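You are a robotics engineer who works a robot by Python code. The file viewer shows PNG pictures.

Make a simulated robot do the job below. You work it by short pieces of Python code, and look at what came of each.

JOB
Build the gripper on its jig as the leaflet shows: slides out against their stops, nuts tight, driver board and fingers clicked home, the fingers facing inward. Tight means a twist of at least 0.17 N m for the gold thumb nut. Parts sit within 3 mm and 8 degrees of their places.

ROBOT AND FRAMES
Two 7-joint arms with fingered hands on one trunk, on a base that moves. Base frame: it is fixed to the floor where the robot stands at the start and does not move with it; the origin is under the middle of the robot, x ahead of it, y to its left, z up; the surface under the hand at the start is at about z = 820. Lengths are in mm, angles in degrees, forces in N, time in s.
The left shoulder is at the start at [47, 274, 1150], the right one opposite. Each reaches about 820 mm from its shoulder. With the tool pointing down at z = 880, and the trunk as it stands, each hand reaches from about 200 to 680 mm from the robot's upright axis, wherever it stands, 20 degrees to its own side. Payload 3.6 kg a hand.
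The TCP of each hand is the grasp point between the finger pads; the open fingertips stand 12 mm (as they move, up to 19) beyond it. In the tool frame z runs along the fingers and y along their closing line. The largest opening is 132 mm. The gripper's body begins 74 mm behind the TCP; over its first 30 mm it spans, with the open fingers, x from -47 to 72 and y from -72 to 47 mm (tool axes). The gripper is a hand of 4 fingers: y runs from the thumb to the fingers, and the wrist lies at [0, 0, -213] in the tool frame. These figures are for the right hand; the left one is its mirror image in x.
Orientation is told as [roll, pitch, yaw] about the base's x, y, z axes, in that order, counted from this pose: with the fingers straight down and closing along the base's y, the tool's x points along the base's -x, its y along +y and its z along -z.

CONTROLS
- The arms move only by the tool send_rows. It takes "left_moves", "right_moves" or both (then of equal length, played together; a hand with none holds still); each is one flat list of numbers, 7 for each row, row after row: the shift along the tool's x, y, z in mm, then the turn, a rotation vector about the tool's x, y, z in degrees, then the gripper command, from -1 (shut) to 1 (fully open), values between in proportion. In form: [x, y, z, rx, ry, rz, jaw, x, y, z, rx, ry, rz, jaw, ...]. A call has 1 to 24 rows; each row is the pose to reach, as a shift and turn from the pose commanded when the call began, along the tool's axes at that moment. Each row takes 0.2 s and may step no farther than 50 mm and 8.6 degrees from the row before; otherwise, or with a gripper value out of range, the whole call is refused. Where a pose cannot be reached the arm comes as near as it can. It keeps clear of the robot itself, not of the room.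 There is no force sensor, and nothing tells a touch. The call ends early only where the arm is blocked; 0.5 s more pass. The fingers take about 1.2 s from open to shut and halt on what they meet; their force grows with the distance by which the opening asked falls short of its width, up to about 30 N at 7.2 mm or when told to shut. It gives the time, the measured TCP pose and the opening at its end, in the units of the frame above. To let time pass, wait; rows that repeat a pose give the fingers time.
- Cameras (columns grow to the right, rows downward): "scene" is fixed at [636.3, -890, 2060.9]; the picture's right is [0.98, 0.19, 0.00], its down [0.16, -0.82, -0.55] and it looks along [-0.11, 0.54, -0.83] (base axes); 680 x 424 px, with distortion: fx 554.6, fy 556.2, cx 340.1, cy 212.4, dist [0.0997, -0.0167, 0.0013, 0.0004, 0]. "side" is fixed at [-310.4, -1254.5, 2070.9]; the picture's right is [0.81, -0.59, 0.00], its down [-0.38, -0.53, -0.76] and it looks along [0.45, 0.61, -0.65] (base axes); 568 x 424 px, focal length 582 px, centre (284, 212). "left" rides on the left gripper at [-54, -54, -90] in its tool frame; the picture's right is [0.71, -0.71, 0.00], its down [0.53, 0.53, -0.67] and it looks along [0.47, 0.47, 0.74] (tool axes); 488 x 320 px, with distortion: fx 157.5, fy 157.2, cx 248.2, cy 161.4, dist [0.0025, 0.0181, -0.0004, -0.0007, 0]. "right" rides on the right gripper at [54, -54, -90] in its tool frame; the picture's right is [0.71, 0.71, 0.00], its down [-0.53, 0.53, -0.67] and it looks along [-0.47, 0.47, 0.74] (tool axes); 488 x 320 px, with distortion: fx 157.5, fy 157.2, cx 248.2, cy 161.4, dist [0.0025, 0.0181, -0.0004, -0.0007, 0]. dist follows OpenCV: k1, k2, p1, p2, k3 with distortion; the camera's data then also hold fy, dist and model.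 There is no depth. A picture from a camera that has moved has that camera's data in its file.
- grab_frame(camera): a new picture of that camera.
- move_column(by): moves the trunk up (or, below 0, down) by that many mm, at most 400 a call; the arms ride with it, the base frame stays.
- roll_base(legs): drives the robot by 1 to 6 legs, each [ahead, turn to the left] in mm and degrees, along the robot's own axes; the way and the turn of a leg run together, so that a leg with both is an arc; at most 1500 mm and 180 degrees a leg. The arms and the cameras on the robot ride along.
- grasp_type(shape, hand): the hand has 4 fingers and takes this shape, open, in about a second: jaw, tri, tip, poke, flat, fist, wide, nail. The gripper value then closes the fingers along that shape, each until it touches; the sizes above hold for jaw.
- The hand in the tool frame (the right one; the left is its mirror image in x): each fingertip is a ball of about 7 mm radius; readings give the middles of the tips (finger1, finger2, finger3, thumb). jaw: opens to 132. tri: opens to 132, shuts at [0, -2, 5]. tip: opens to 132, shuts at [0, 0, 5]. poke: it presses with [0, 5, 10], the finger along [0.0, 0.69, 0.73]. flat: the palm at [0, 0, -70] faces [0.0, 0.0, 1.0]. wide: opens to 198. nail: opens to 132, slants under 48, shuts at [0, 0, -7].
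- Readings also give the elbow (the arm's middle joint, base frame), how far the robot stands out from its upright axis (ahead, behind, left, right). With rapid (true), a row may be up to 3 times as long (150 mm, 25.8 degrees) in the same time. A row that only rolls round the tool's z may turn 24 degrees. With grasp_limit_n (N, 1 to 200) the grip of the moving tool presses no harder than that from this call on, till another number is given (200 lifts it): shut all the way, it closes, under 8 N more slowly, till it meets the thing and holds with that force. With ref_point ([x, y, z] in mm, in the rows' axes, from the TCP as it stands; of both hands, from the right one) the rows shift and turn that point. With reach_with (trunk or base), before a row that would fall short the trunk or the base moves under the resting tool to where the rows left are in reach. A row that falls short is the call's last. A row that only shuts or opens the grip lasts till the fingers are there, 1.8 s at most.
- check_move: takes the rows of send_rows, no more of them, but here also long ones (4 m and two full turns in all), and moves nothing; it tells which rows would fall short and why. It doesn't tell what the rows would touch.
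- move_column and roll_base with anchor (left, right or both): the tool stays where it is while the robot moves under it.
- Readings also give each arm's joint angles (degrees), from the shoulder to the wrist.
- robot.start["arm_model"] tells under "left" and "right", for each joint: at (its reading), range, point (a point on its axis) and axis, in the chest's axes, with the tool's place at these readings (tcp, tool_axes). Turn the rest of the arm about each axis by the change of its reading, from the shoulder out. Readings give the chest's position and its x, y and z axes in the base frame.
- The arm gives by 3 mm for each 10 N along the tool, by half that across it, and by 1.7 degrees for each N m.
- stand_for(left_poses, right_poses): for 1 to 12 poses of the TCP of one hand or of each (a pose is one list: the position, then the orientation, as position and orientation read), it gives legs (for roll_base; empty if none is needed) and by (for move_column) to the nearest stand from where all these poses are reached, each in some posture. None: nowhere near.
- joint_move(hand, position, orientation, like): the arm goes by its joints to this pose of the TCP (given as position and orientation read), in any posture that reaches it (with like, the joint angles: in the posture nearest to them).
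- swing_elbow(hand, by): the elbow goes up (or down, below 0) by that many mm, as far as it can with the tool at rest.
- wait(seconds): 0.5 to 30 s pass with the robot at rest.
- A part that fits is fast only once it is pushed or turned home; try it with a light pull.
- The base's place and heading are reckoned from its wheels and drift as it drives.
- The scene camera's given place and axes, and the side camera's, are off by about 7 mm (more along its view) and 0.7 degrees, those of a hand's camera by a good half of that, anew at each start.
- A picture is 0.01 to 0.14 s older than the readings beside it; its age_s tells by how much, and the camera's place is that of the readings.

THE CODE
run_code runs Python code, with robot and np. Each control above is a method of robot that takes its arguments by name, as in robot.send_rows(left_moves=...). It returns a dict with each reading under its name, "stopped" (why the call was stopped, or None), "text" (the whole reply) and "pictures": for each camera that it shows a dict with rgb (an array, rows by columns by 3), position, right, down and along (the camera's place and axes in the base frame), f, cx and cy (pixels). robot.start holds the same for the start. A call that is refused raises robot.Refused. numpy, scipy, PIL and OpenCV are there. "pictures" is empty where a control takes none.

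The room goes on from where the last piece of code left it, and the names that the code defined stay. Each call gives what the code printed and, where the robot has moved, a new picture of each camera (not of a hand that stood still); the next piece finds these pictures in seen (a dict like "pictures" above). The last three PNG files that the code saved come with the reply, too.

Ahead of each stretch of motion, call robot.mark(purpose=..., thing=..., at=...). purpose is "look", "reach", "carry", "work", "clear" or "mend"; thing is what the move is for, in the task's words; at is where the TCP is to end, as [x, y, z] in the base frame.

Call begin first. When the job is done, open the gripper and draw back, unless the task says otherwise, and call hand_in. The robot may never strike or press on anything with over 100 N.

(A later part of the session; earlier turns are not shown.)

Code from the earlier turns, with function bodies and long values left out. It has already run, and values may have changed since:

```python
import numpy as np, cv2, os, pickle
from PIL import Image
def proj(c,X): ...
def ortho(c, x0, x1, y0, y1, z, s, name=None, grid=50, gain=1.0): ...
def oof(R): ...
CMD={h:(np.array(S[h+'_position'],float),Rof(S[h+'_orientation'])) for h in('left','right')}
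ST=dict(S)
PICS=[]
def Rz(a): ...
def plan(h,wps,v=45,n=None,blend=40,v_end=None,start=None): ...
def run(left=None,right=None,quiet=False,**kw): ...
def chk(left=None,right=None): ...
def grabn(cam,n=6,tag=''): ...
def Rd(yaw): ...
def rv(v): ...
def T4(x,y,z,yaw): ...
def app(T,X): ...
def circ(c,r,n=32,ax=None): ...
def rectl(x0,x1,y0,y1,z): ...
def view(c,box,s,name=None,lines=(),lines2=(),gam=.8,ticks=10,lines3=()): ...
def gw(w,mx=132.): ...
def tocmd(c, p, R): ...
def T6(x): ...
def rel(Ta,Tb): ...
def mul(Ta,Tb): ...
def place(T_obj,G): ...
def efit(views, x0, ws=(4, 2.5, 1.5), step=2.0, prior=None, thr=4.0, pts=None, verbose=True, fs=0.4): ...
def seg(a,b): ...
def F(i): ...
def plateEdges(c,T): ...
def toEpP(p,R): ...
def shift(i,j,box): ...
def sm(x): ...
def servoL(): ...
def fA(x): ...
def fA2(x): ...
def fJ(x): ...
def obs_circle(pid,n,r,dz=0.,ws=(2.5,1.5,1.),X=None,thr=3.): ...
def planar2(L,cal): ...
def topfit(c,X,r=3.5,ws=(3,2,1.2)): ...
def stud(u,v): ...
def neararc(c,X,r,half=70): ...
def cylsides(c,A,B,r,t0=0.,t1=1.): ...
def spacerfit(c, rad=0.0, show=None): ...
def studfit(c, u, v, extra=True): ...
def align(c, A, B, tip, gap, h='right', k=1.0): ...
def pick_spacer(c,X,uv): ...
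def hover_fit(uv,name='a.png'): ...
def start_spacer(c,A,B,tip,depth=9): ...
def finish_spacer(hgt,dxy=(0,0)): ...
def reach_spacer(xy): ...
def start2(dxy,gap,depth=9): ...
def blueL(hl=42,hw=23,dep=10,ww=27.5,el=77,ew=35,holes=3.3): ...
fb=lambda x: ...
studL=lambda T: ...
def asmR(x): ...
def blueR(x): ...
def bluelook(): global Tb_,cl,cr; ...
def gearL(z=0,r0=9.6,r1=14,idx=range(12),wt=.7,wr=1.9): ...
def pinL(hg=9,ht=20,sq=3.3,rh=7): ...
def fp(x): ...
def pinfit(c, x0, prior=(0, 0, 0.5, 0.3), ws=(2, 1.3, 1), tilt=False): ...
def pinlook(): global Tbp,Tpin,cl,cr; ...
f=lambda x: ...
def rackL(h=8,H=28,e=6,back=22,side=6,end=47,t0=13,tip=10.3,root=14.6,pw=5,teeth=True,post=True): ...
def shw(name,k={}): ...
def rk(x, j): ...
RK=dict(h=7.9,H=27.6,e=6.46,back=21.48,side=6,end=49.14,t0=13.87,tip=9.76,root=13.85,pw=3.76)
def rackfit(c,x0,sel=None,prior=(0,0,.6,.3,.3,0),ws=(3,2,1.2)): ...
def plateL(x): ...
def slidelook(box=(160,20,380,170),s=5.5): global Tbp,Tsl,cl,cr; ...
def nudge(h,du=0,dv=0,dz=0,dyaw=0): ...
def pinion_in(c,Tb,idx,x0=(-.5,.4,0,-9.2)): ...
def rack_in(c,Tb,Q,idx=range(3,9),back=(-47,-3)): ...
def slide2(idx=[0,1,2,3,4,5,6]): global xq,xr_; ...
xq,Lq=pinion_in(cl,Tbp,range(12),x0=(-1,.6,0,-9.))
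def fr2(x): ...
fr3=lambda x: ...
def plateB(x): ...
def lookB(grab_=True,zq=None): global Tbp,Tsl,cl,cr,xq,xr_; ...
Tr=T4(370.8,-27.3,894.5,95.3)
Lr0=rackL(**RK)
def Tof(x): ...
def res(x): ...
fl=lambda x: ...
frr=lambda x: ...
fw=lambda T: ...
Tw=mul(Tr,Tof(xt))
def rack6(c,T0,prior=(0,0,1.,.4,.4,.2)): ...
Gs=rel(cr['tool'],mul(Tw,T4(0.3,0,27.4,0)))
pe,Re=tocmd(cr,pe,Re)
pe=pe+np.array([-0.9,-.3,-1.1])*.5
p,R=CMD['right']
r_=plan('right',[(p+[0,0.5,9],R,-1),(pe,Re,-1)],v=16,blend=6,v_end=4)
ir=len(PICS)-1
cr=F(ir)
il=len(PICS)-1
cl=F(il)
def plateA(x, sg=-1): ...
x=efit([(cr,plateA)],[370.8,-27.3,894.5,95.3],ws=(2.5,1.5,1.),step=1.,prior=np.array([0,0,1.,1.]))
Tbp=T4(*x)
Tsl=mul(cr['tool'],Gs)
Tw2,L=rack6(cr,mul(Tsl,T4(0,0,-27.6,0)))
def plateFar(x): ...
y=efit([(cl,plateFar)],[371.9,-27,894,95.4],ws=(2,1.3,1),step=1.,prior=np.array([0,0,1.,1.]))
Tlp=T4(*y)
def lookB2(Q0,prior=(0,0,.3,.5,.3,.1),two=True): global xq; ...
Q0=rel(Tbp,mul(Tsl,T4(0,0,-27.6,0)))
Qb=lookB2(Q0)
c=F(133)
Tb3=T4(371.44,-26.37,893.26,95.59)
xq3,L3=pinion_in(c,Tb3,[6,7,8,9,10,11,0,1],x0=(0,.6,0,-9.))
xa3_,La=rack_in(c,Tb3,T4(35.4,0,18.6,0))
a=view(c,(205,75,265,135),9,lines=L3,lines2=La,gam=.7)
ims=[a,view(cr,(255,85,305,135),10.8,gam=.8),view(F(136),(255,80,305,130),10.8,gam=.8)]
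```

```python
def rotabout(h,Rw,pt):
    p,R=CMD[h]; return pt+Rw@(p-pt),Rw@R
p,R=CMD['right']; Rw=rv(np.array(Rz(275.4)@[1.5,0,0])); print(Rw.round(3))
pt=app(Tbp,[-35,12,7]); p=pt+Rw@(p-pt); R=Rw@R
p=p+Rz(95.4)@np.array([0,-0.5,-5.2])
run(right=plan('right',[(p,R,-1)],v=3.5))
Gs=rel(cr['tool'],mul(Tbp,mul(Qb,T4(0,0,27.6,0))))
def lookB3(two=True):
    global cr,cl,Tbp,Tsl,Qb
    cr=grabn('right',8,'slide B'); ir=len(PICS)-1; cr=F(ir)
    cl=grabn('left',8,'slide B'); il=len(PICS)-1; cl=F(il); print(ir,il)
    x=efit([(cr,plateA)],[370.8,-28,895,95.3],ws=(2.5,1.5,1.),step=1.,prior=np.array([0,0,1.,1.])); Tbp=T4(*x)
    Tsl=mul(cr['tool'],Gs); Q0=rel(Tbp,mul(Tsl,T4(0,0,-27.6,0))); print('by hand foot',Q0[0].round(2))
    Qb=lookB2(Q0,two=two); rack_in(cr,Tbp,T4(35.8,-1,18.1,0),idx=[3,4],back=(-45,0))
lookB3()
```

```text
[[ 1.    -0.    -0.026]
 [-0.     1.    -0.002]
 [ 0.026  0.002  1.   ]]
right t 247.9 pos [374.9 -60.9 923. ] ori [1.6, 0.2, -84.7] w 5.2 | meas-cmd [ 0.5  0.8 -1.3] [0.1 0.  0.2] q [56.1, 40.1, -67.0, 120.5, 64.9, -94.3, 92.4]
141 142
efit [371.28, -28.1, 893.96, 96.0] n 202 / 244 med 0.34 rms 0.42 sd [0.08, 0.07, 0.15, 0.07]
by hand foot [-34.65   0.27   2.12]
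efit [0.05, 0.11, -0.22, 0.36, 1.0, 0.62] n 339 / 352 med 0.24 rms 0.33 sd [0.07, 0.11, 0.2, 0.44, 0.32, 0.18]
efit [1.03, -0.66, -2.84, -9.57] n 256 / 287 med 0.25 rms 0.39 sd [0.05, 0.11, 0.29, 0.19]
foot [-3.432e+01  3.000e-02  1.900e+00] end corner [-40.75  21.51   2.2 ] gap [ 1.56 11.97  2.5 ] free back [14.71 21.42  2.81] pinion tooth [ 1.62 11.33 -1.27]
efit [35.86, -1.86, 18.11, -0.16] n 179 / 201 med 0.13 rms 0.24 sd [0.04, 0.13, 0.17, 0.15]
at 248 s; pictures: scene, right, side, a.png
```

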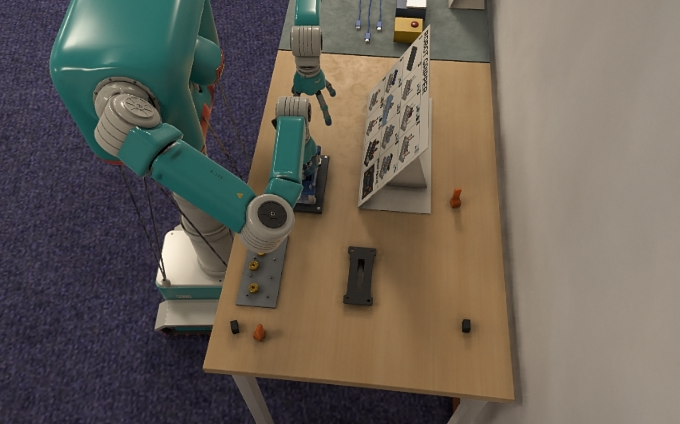

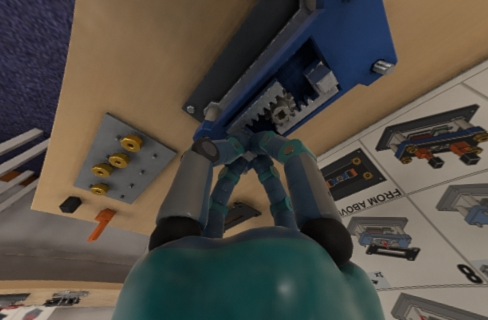

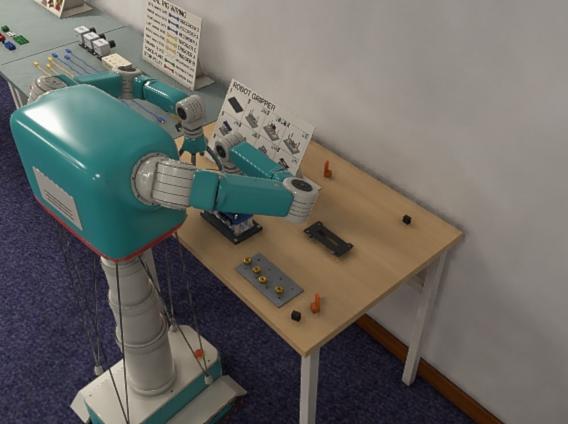

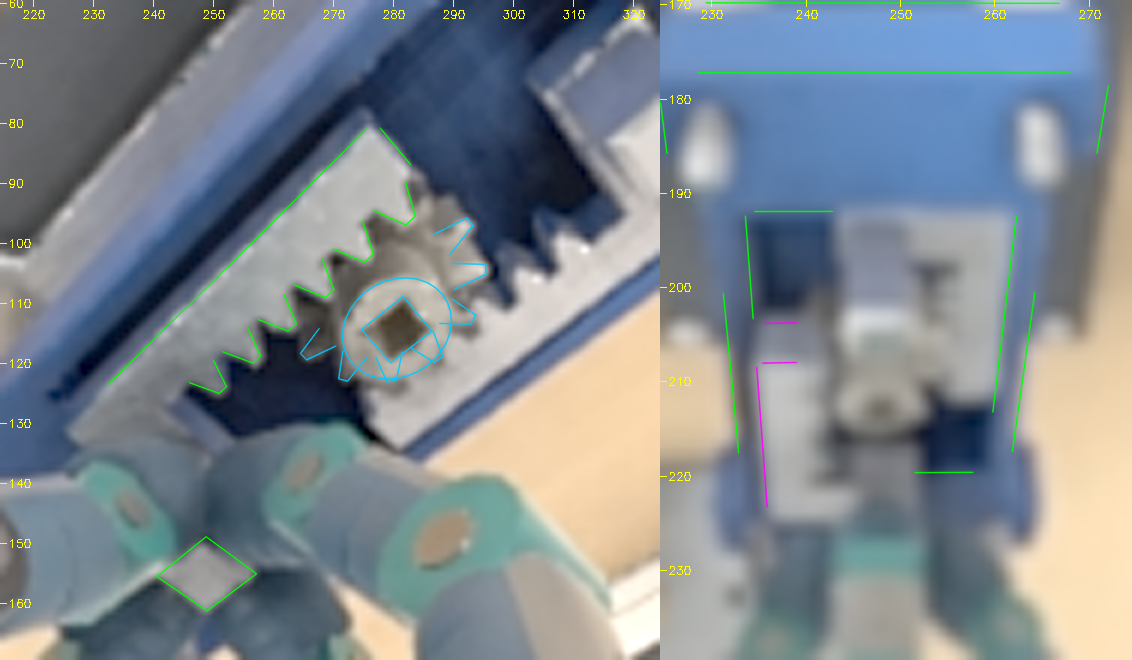

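```python
p,R=nudge('right',-0.2,0.1,0,0)
run(right=[(p-[0,0,1.5],R,-1),(p-[0,0,3.],R,-1),(p-[0,0,4.7],R,-1),(p-[0,0,6.5],R,-1),(p-[0,0,8.3],R,-1)]); print(ST['right_fingertips'])
lookB3()
```

```text
right t 249.4 pos [375.  -61.9 914.1] ori [1.6, 0.2, -84.7] w 5.2 | meas-cmd [ 0.6 -0.  -1.9] [0.1 0.  0.2] q [55.4, 39.9, -67.7, 120.0, 63.9, -93.6, 92.0]
[[7.8, 0.2, 5.0], [-0.1, 8.9, 6.1], [-10.5, -0.2, 5.3], [-0.1, -9.2, 4.9]]
143 144
efit [370.26, -28.21, 894.35, 95.32] n 200 / 244 med 0.14 rms 0.28 sd [0.05, 0.06, 0.12, 0.06]
by hand foot [-34.78  -0.55  -6.34]
efit [-0.08, -0.07, 0.24, -1.23, 0.59, 0.44] n 337 / 352 med 0.25 rms 0.32 sd [0.08, 0.11, 0.21, 0.47, 0.35, 0.19]
efit [1.1, -0.29, -5.28, -9.43] n 175 / 287 med 0.27 rms 0.39 sd [0.06, 0.13, 0.33, 0.2]
foot [-3.447e+01 -2.000e-02 -6.090e+00] end corner [-41.09  21.39  -5.11] gap [ 1.3  12.22 -5.4 ] free back [14.37 21.78 -4.92] pinion tooth [ 2.2  11.65 -1.13]
efit [36.08, -1.17, 18.75, 0.78] n 187 / 201 med 0.13 rms 0.28 sd [0.05, 0.25, 0.36, 0.14]
at 249 s; pictures: scene, right, side, a.png
```

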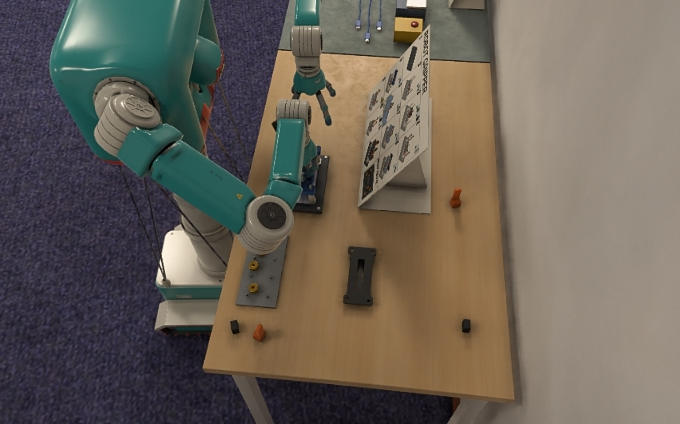

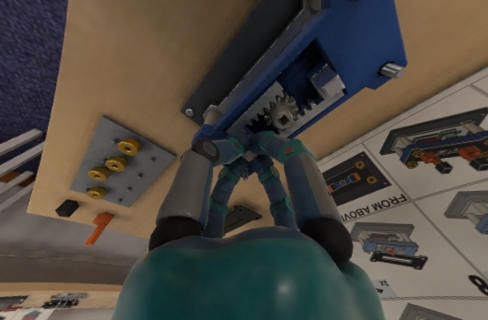

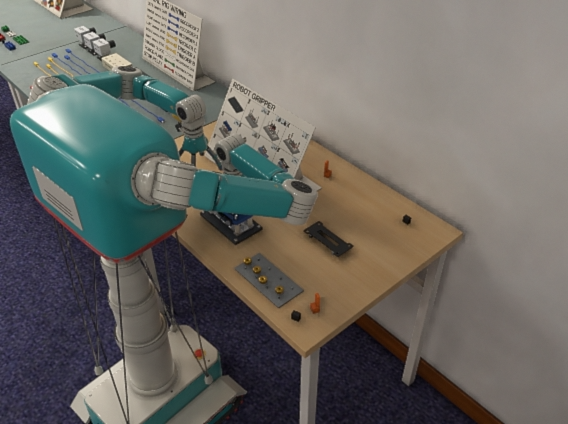

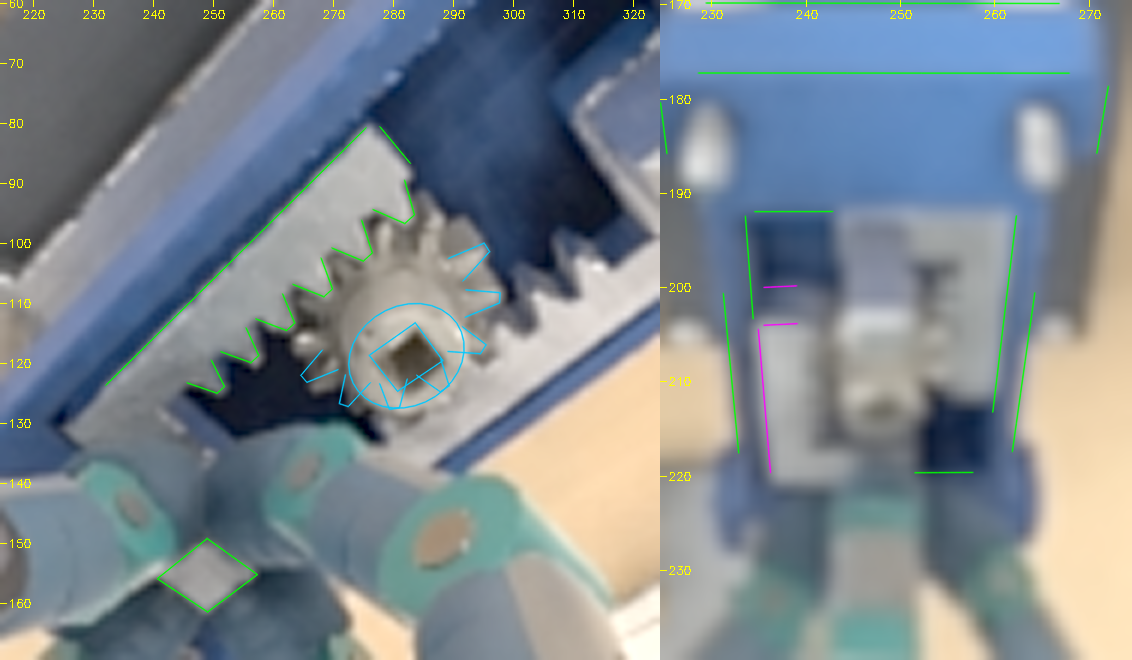

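```python
p,R=nudge('right',-0.5,0.1,-3.1,0)
run(right=[(p+[0,0,1.4],R,-1),(p,R,-1)]); print(ST['right_fingertips'])
robot.mark(purpose='clear',thing='slide',at=[float(p[0]),float(p[1]),945.])
run(right=[(p,R,gw(24))]); print(ST['right_fingertips'])
cr=grabn('right',8,'slide B released'); ir=len(PICS)-1; cr=F(ir)
cl=grabn('left',8,'slide B released'); il=len(PICS)-1; cl=F(il); print(ir,il)
x=efit([(cr,plateA)],[370.8,-28,895,95.3],ws=(2.5,1.5,1.),step=1.,prior=np.array([0,0,1.,1.])); Tbp=T4(*x)
Qb=lookB2(T4(-34.8,0,-9.5,180)); rack_in(cr,Tbp,T4(35.8,-1,18.1,0),idx=[3,4],back=(-45,0))
```

```text
right t 250.1 pos [374.5 -61.2 911.8] ori [1.7, 0.3, -84.8] w 5.2 | meas-cmd [ 0.2  1.2 -1.1] [ 0.2 -0.   0.1] q [55.1, 39.7, -67.9, 119.8, 63.4, -93.4, 92.0]
[[7.8, 0.2, 5.0], [-0.1, 8.9, 6.1], [-10.5, -0.2, 5.3], [-0.1, -9.2, 4.9]]
right t 251.3 pos [373.3 -61.1 911.6] ori [1.4, 0.3, -84.8] w 24.6 | meas-cmd [-1.   1.3 -1.3] [0.2 0.2 0.1] q [55.1, 39.7, -68.0, 119.7, 63.3, -93.4, 92.1]
[[18.8, -0.2, 4.8], [-0.2, 18.6, 5.1], [-19.0, -0.2, 4.8], [0.1, -17.9, 4.0]]
145 146
efit [369.28, -28.0, 894.5, 95.17] n 195 / 244 med 0.14 rms 0.28 sd [0.05, 0.08, 0.14, 0.06]
efit [-0.57, 0.46, 0.84, -6.24, 0.81, 0.42] n 334 / 352 med 0.23 rms 0.33 sd [0.08, 0.11, 0.22, 0.51, 0.36, 0.2]
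efit [0.71, 1.16, -5.07, -9.65] n 158 / 287 med 0.36 rms 0.5 sd [0.07, 0.15, 0.37, 0.25]
foot [-33.91   1.93  -8.52] end corner [-40.55  23.24  -6.29] gap [ 1.84 14.1  -6.69] free back [14.9  23.61 -5.46] pinion tooth [ 1.77 13.11 -1.35]
efit [35.89, -1.69, 18.13, 1.24] n 160 / 201 med 0.15 rms 0.29 sd [0.04, 0.15, 0.18, 0.21]
at 251 s; pictures: scene, right, side, a.png
```

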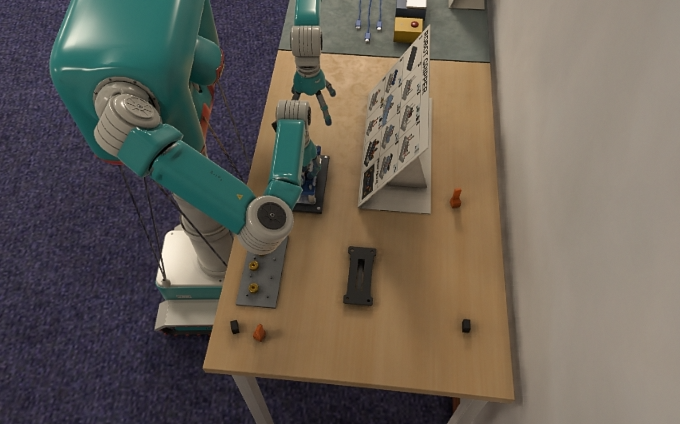

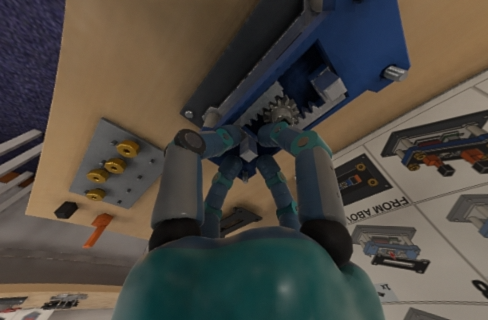

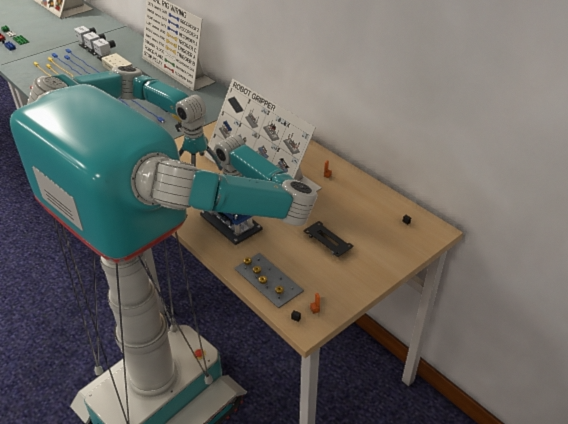

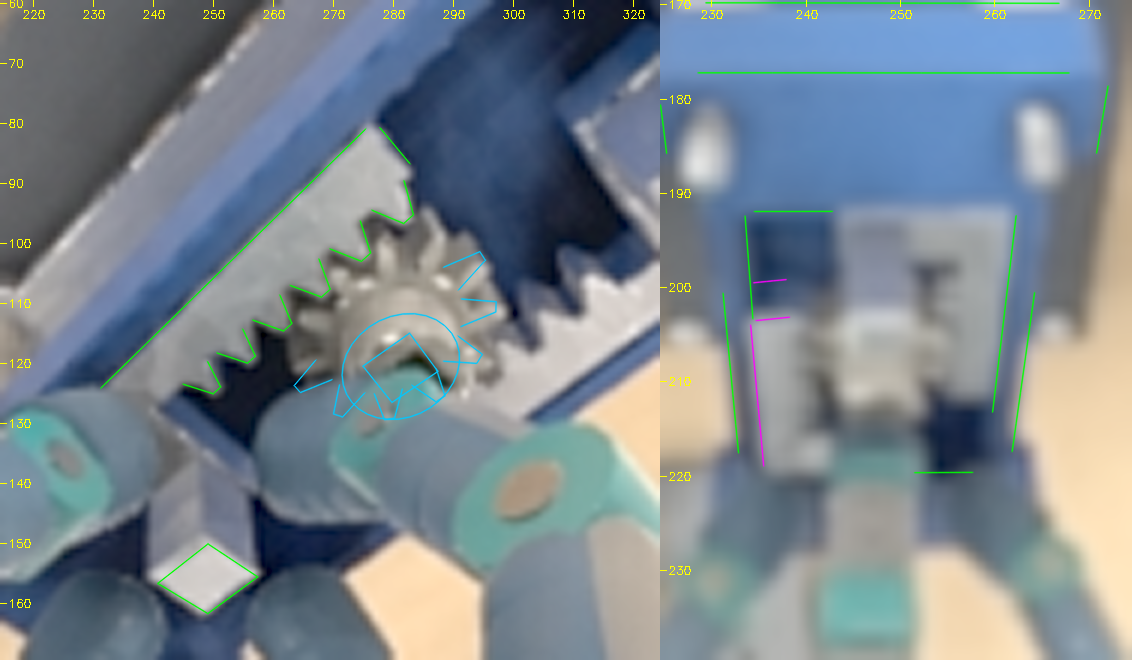

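```python
p,R=CMD['right']
run(right=plan('right',[(p+[0,0,16],R,gw(28)),([378,-58,950],Rd(-84.6),gw(84))],v=16,blend=8))
cr=grabn('right',10,'slides placed'); ir=len(PICS)-1; cr=F(ir)
cl=grabn('left',10,'slides placed'); il=len(PICS)-1; cl=F(il); print(ir,il)
x=efit([(cr,plateL)],[370.3,-27.8,894.5,95.4],ws=(2.5,1.5,1.),step=1.5,prior=np.array([0,0,1,1])); Tbp=T4(*x)
LA=lambda T:[app(mul(T,T4(35.4,-.3,-9.5,0)),l) for l in rackL(**RK)]+[app(mul(T,T4(-35.4,.3,-9.5,180)),l) for l in rackL(**RK)]
a=view(cr,(215,40,335,160),6.5,lines=plateL(x),lines2=LA(Tbp),gam=.6)
Image.fromarray(np.hstack([a,view(cr,(215,40,335,160),6.5,gam=.6)])).save('a.png')
a=view(cl,(225,180,275,235),13,lines2=LA(Tlp),gam=.7)
Image.fromarray(np.hstack([a,view(cl,(225,180,275,235),13,gam=.7)])).save('b.png')
```

```text
right t 252.8 pos [378.8 -57.4 950.6] ori [0.2, 0.2, -84.6] w 82.0 | meas-cmd [0.8 0.6 0.6] [ 0.2 -0.2 -0. ] q [58.9, 40.1, -64.9, 120.1, 69.9, -96.0, 92.5]
147 148
efit [371.16, -26.95, 894.13, 95.36] n 355 / 452 med 0.3 rms 0.4 sd [0.05, 0.04, 0.09, 0.06]
at 253 s; pictures: scene, right, side, a.png, b.png
```

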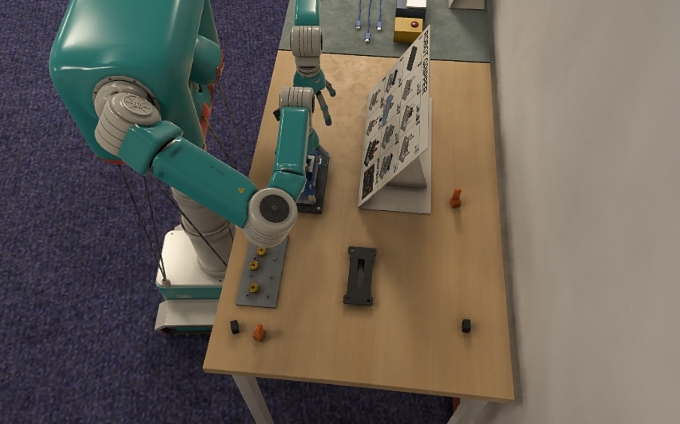

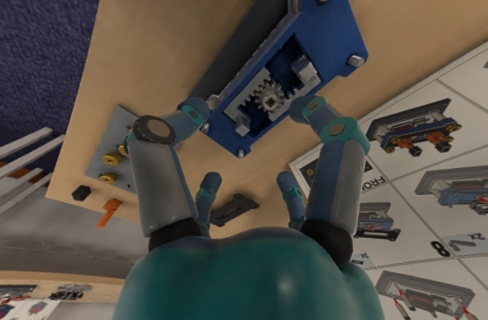

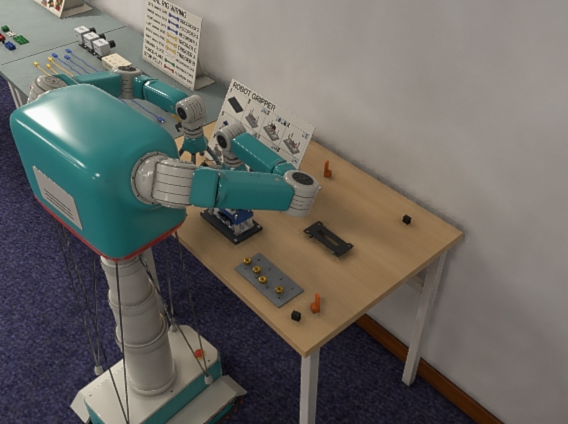

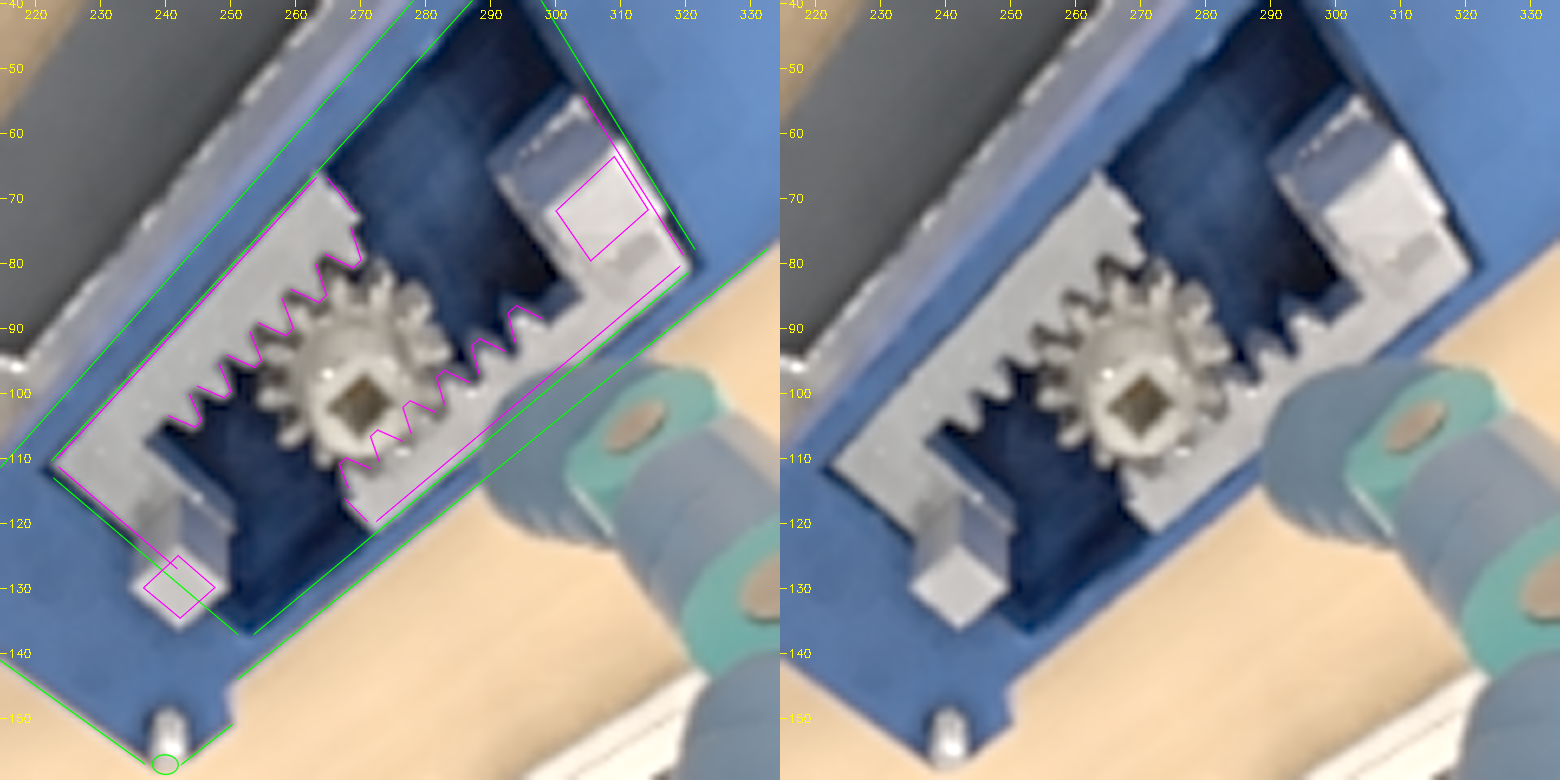

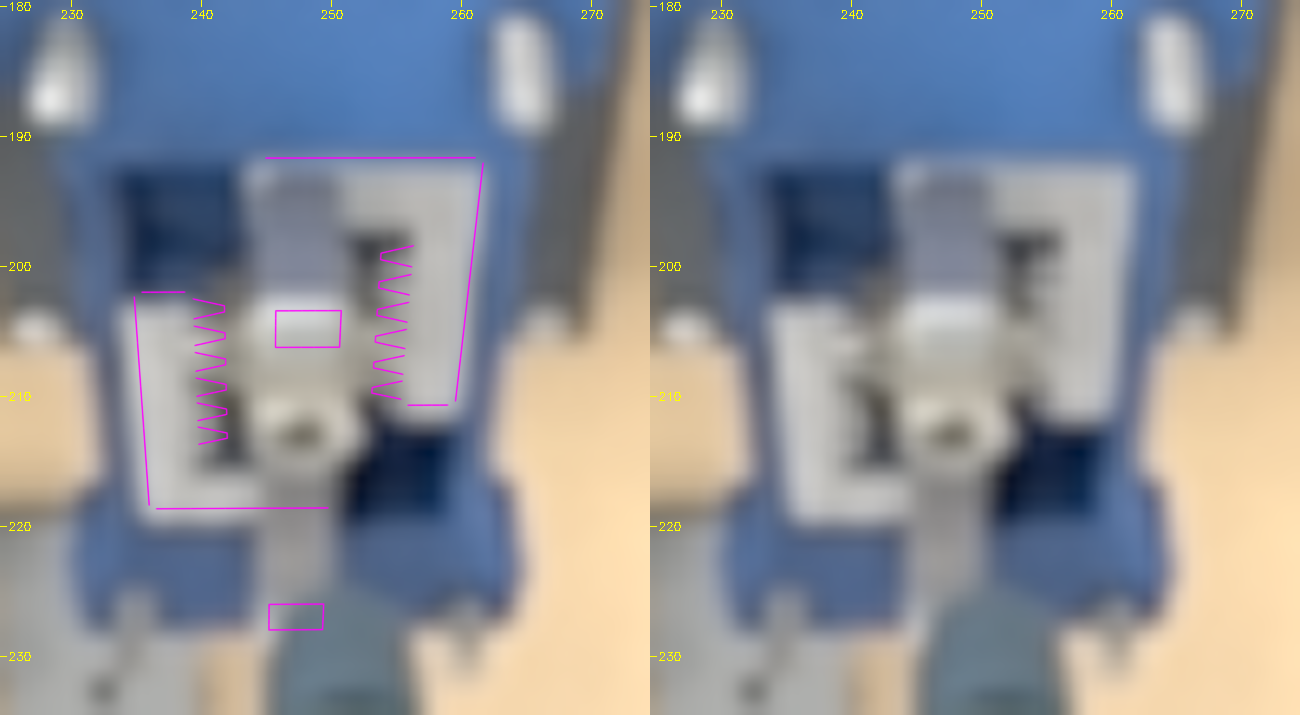

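```python
TC=T4(564.9,-279.4,836,95.3)
best=[]
for i,c in enumerate(PICS):
    if c['cam'] in('right','left'):
        try: c=F(i)
        except Exception as ex: continue
        q=proj(c,[app(TC,[a,b,0]) for a in(-77,77) for b in(-35,35)])
        if np.isfinite(q).all() and (q[:,0]>0).all() and (q[:,0]<488).all() and (q[:,1]>0).all() and (q[:,1]<320).all():
            best.append((np.linalg.norm(np.array(c['position'])-TC[0]),i,c['cam'],q.mean(0).round()))
print(sorted(best,key=lambda b:b[0])[:25])
ims=[]
for i in (73,76,80,125):
    ims.append(ortho(F(i),500,630,-375,-185,836,3,grid=50,gain=1.6))
Image.fromarray(np.vstack([np.hstack(ims[:2]),np.hstack(ims[2:])])).save('a.png')
Image.fromarray(np.hstack([view(F(80),(0,120,140,230),5,gam=.55),view(F(76),(0,90,140,215),4.4,gam=.55)])).save('b.png')
```

```text
[(np.float64(203.26468543084167), 29, 'right', array([373., 113.])), (np.float64(203.35968239276266), 30, 'right', array([370., 115.])), (np.float64(229.5187880968715), 57, 'right', array([141., 121.])), (np.float64(268.10170079664744), 14, 'right', array([274., 145.])), (np.float64(268.15172850234984), 47, 'right', array([432., 197.])), (np.float64(269.50202366146505), 15, 'right', array([273., 146.])), (np.float64(276.00699368959664), 48, 'right', array([415., 183.])), (np.float64(284.5291051247425), 45, 'right', array([405., 172.])), (np.float64(379.47765212081066), 138, 'right', array([196., 265.])), (np.float64(382.5623690516527), 136, 'right', array([197., 257.])), (np.float64(390.2645107525361), 133, 'left', array([433., 144.])), (np.float64(390.2645107525361), 135, 'left', array([433., 144.])), (np.float64(407.34616366069366), 109, 'left', array([428., 161.])), (np.float64(408.25652613559055), 143, 'right', array([230., 223.])), (np.float64(408.33517451490906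), 145, 'right', array([231., 225.])), (np.float64(411.53743828889174), 141, 'right', array([230., 220.])), (np.float64(412.51617136834676), 95, 'left', array([326., 233.])), (np.float64(412.74474762168904), 93, 'left', array([326., 232.])), (np.float64(413.8251259176688), 139, 'right', array([231., 219.])), (np.float64(421.71911199530575), 91, 'left', array([323., 223.])), (np.float64(424.1575798466816), 147, 'right', array([229., 211.])), (np.float64(425.78838961504374), 89, 'left', array([322., 220.])), (np.float64(427.67136115173275), 87, 'left', array([320., 215.])), (np.float64(434.08827479161585), 10, 'right', array([ 82., 197.])), (np.float64(495.94643996596704), 1, 'right', array([205., 137.]))]
at 253 s; pictures: a.png, b.png
```

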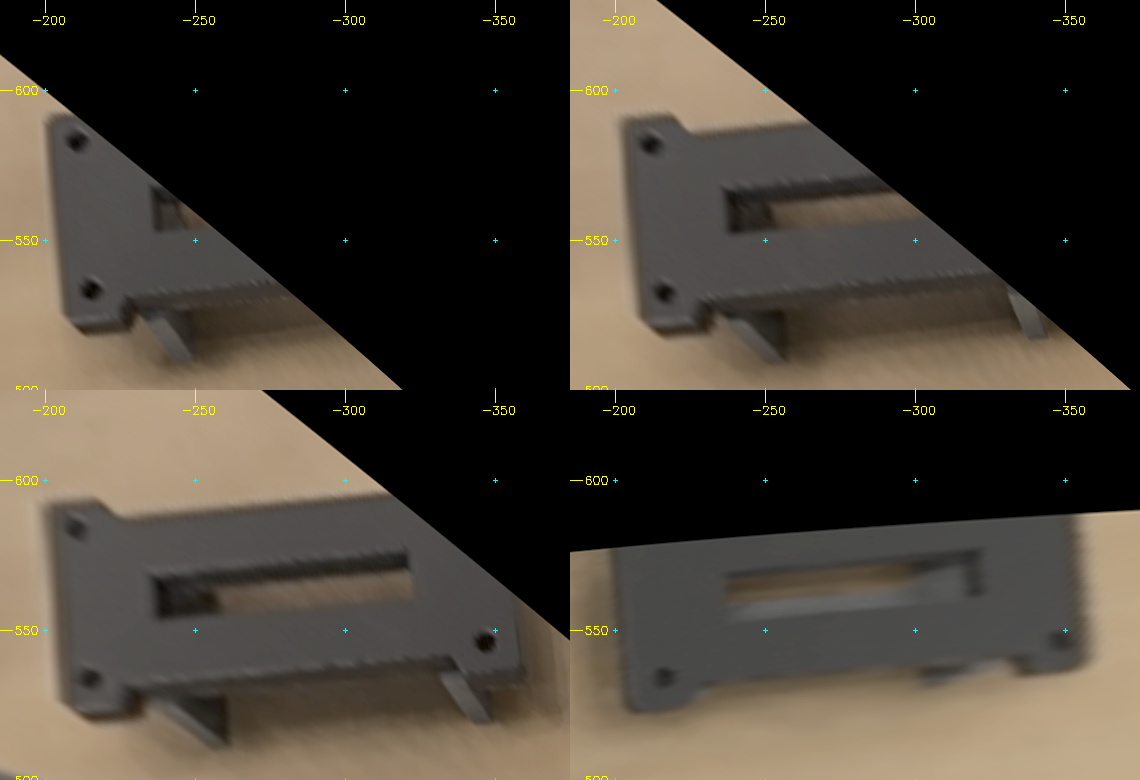

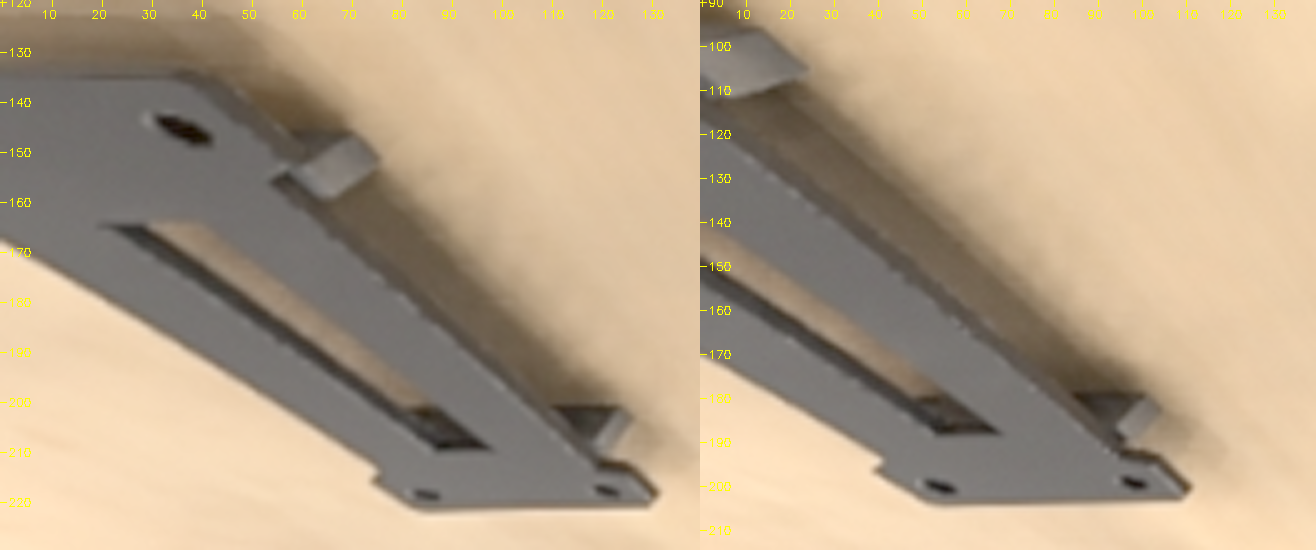

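```python
def coverL(sl=43,sw=8,ww=27.5,el=76.8,ew=34.2,hr=3.7):
    L=[circ([a,b,0],hr) for a in(-66,66) for b in(-25,25)]
    L+=[seg([-sl+1,s*sw,0],[sl-1,s*sw,0]) for s in(-1,1)]+[seg([s*sl,-sw+1,0],[s*sl,sw-1,0]) for s in(-1,1)]
    L+=[seg([-50,s*ww,0],[50,s*ww,0]) for s in(-1,1)]+[seg([s*el,-29,0],[s*el,29,0]) for s in(-1,1)]
    L+=[seg([a*58,b*ew,0],[a*72,b*ew,0]) for a in(-1,1) for b in(-1,1)]
    return L
def fc(x,j):
    off=np.r_[np.zeros(3),x[9:]].reshape(-1,3)[j]; T=T4(x[0]+off[0],x[1]+off[1],x[2]+off[2],x[3]); L=coverL(x[4],x[5],x[6],hr=x[8])
    if j<2: L=L[:8]+[L[8],L[11]]+[seg([-40,x[6],-x[7]],[40,x[6],-x[7]]),seg([-40,-x[5],-x[7]],[30,-x[5],-x[7]])]
    return [app(T,l) for l in L]
vs_=[(F(i),(lambda j:lambda x:fc(x,j))(j)) for j,i in enumerate((80,76,29,57))]
xc=efit(vs_,[564,-279.3,836,95.3,43,8,27.5,3.5,3.7]+[0]*9,ws=(3,2,1.2),step=1.5,prior=np.array([0]*9+[1.5]*9))
a=view(F(80),(0,120,140,230),5,gam=.55,lines=fc(xc,0)); b=view(F(29),(300,50,460,175),4.4,gam=.55,lines=fc(xc,2))
Image.fromarray(np.hstack([a,b])).save('b.png')
```

```text
efit [564.1, -279.31, 836.34, 95.2, 43.01, 7.66, 27.68, 3.61, 3.39, 0.13, -0.07, -0.9, 1.03, 0.25, 0.64, -0.19, -0.58, 0.63] n 1105 / 1668 med 0.16 rms 0.32 sd [0.22, 0.19, 0.13, 0.04, 0.08, 0.04, 0.05, 0.05, 0.05, 0.22, 0.21, 0.13, 0.23, 0.2, 0.15, 0.23, 0.19, 0.23]
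at 253 s; pictures: b.png
```

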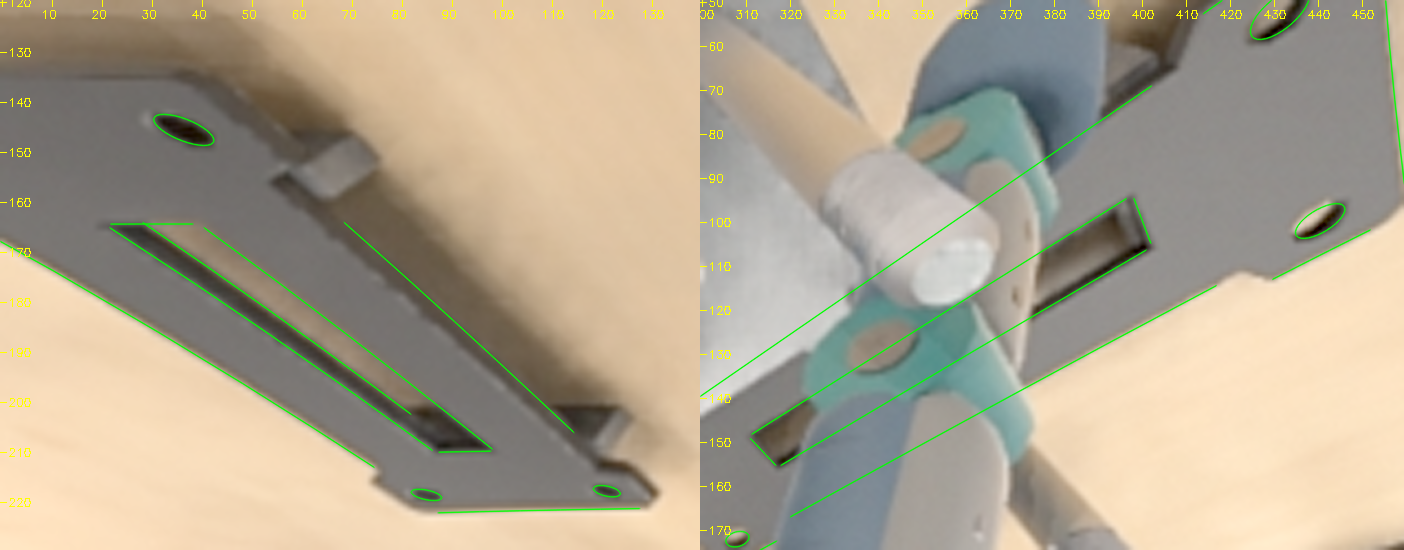

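```python
ec=np.array([564.3,-279.3,839.3]); Rc=Rd(50.2); gC=gw(97)
robot.mark(purpose='reach',thing='cover',at=[float(v) for v in ec])
r_=plan('right',[([415,-195,950],Rd(-25),gC),([555,-277,905],Rd(45),gC),([ec[0],ec[1],885],Rc,gC),([ec[0],ec[1],854],Rc,gC)],v=47,blend=25,v_end=6)
print(len(r_)); t=chk(right=r_)
if 'every row' in t: r=run(right=r_)
cr=grabn('right',8,'cover hover'); ir=len(PICS)-1; cr=F(ir); print(ir,cr['tool'][0])
CV=coverL(43,7.8,27.7,hr=3.5)
fcv=lambda x:[app(T4(*x),l) for l in CV]
xcv=efit([(cr,fcv)],[564.3,-279.3,836.3,95.2],ws=(3,2,1.2),step=1.5)
view(cr,(160,0,340,215),4.5,'a.png',lines=fcv(xcv),gam=.6); print(ST['right_fingertips'])
```

```text
20
every row is in reach
right t 257.1 pos [ 564.7 -281.3  853.4] ori [0.2, -0.1, 50.1] w 94.9 | meas-cmd [ 0.4 -2.  -0.6] [ 0.2  0.1 -0.1] q [53.9, 60.0, -71.3, 81.3, 79.9, -69.2, -96.5]
149 [ 564.65316879 -281.55449085  852.86422318]
efit [565.04, -279.48, 836.47, 95.39] n 410 / 438 med 0.26 rms 0.43 sd [0.03, 0.03, 0.09, 0.04]
[[55.4, 0.1, 6.3], [0.2, 55.6, 4.4], [-54.2, 0.1, 4.5], [-0.2, -54.9, 5.3]]
at 257 s; pictures: scene, right, side, a.png
```

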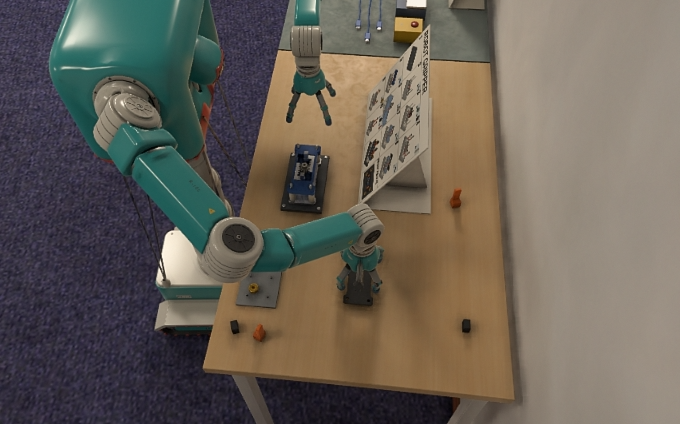

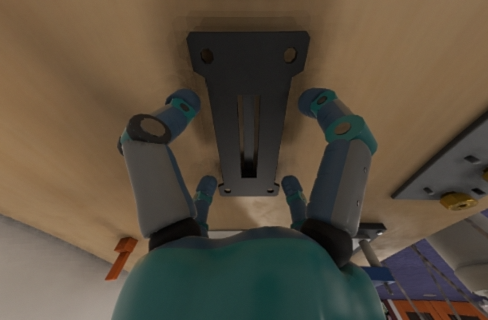

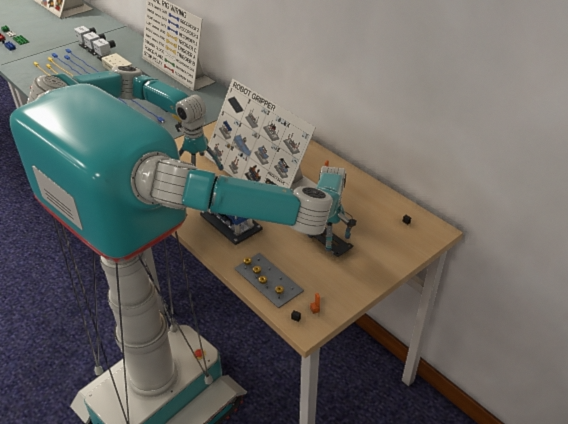

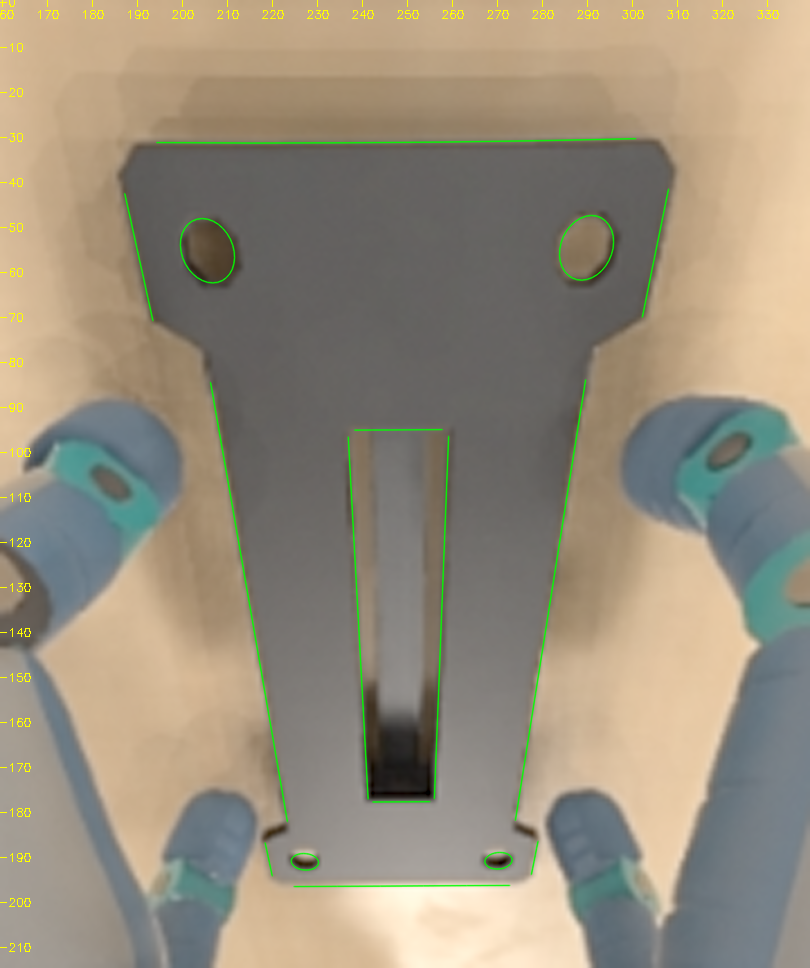

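```python
p,R=tocmd(cr,[xcv[0],xcv[1]-0.6,xcv[2]+2.8],Rd(xcv[3]-45)); p0=CMD['right'][0]
run(right=[(p0+(p-p0)*[1,1,.55],R,gC),(p+[0,0,1],R,gw(93)),(p,R,gw(91))])
cr=grabn('right',4,'cover grasp'); cr=F(len(PICS)-1)
x=efit([(cr,fcv)],xcv,ws=(3,2,1.2),step=1.5); dd=cr['tool'][0]-x[:3]; print('tool - cover top centre',dd.round(2))
if abs(dd[2]-2.7)<1.0 and abs(dd[0])<1.6:
    run(right=[(p,R,-1),(p,R,-1),(p,R,-1)],grasp_limit_n=15); print(ST['right_fingertips'])
    robot.mark(purpose='carry',thing='cover',at=[370.,-27.,902.])
    run(right=plan('right',[(p+[0,0,16],R,-1)],v=7)); print(ST['right_fingertips'])
    cr=grabn('right',6,'cover lifted'); cr=F(len(PICS)-1)
    fc6=lambda x:[app(T6(x),l) for l in CV]
    x=efit([(cr,fc6)],[*(cr['tool'][0]-dd),0,0,xcv[3]],ws=(4,2.5,1.2),step=1.5); print(cr['tool'][0]-x[:3])
    view(cr,(150,0,350,225),4.,'a.png',lines=fc6(x),gam=.6)
```

```text
right t 258.2 pos [ 564.5 -279.5  839.8] ori [0.1, 0.1, 50.6] w 88.2 | meas-cmd [-0.2 -1.7 -0.6] [0.2 0.2 0.1] q [53.1, 58.3, -71.6, 79.2, 79.2, -68.1, -97.6]
efit [564.96, -279.47, 837.02, 95.66] n 417 / 438 med 0.33 rms 0.47 sd [0.03, 0.02, 0.07, 0.04]
tool - cover top centre [-0.12 -0.4   2.54]
right t 259.2 pos [ 564.6 -279.6  839.9] ori [0.1, 0.1, 50.6] w 76.3 | meas-cmd [-0.1 -1.8 -0.5] [0.2 0.2 0.1] q [53.1, 58.4, -71.6, 79.2, 79.2, -68.1, -97.6]
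[[43.1, -1.0, 5.2], [0.6, 44.9, 4.3], [-44.8, -0.2, 4.9], [0.4, -45.0, 5.1]]
right t 260.6 pos [ 563.  -276.6  856. ] ori [0.1, 0.1, 50.6] w 76.1 | meas-cmd [-1.7  1.2 -0.4] [0.2 0.2 0.1] q [54.0, 59.9, -71.0, 81.8, 79.7, -69.7, -96.4]
[[43.1, -1.0, 5.2], [0.6, 44.9, 4.3], [-44.8, -0.2, 4.9], [0.4, -45.0, 5.1]]
efit [563.07, -277.58, 854.27, -0.44, -0.35, 95.64] n 385 / 438 med 0.22 rms 0.41 sd [0.03, 0.02, 0.07, 0.07, 0.21, 0.04]
[-0.36576067 -0.11450804  1.94240336]
at 261 s; pictures: scene, right, side, a.png
```

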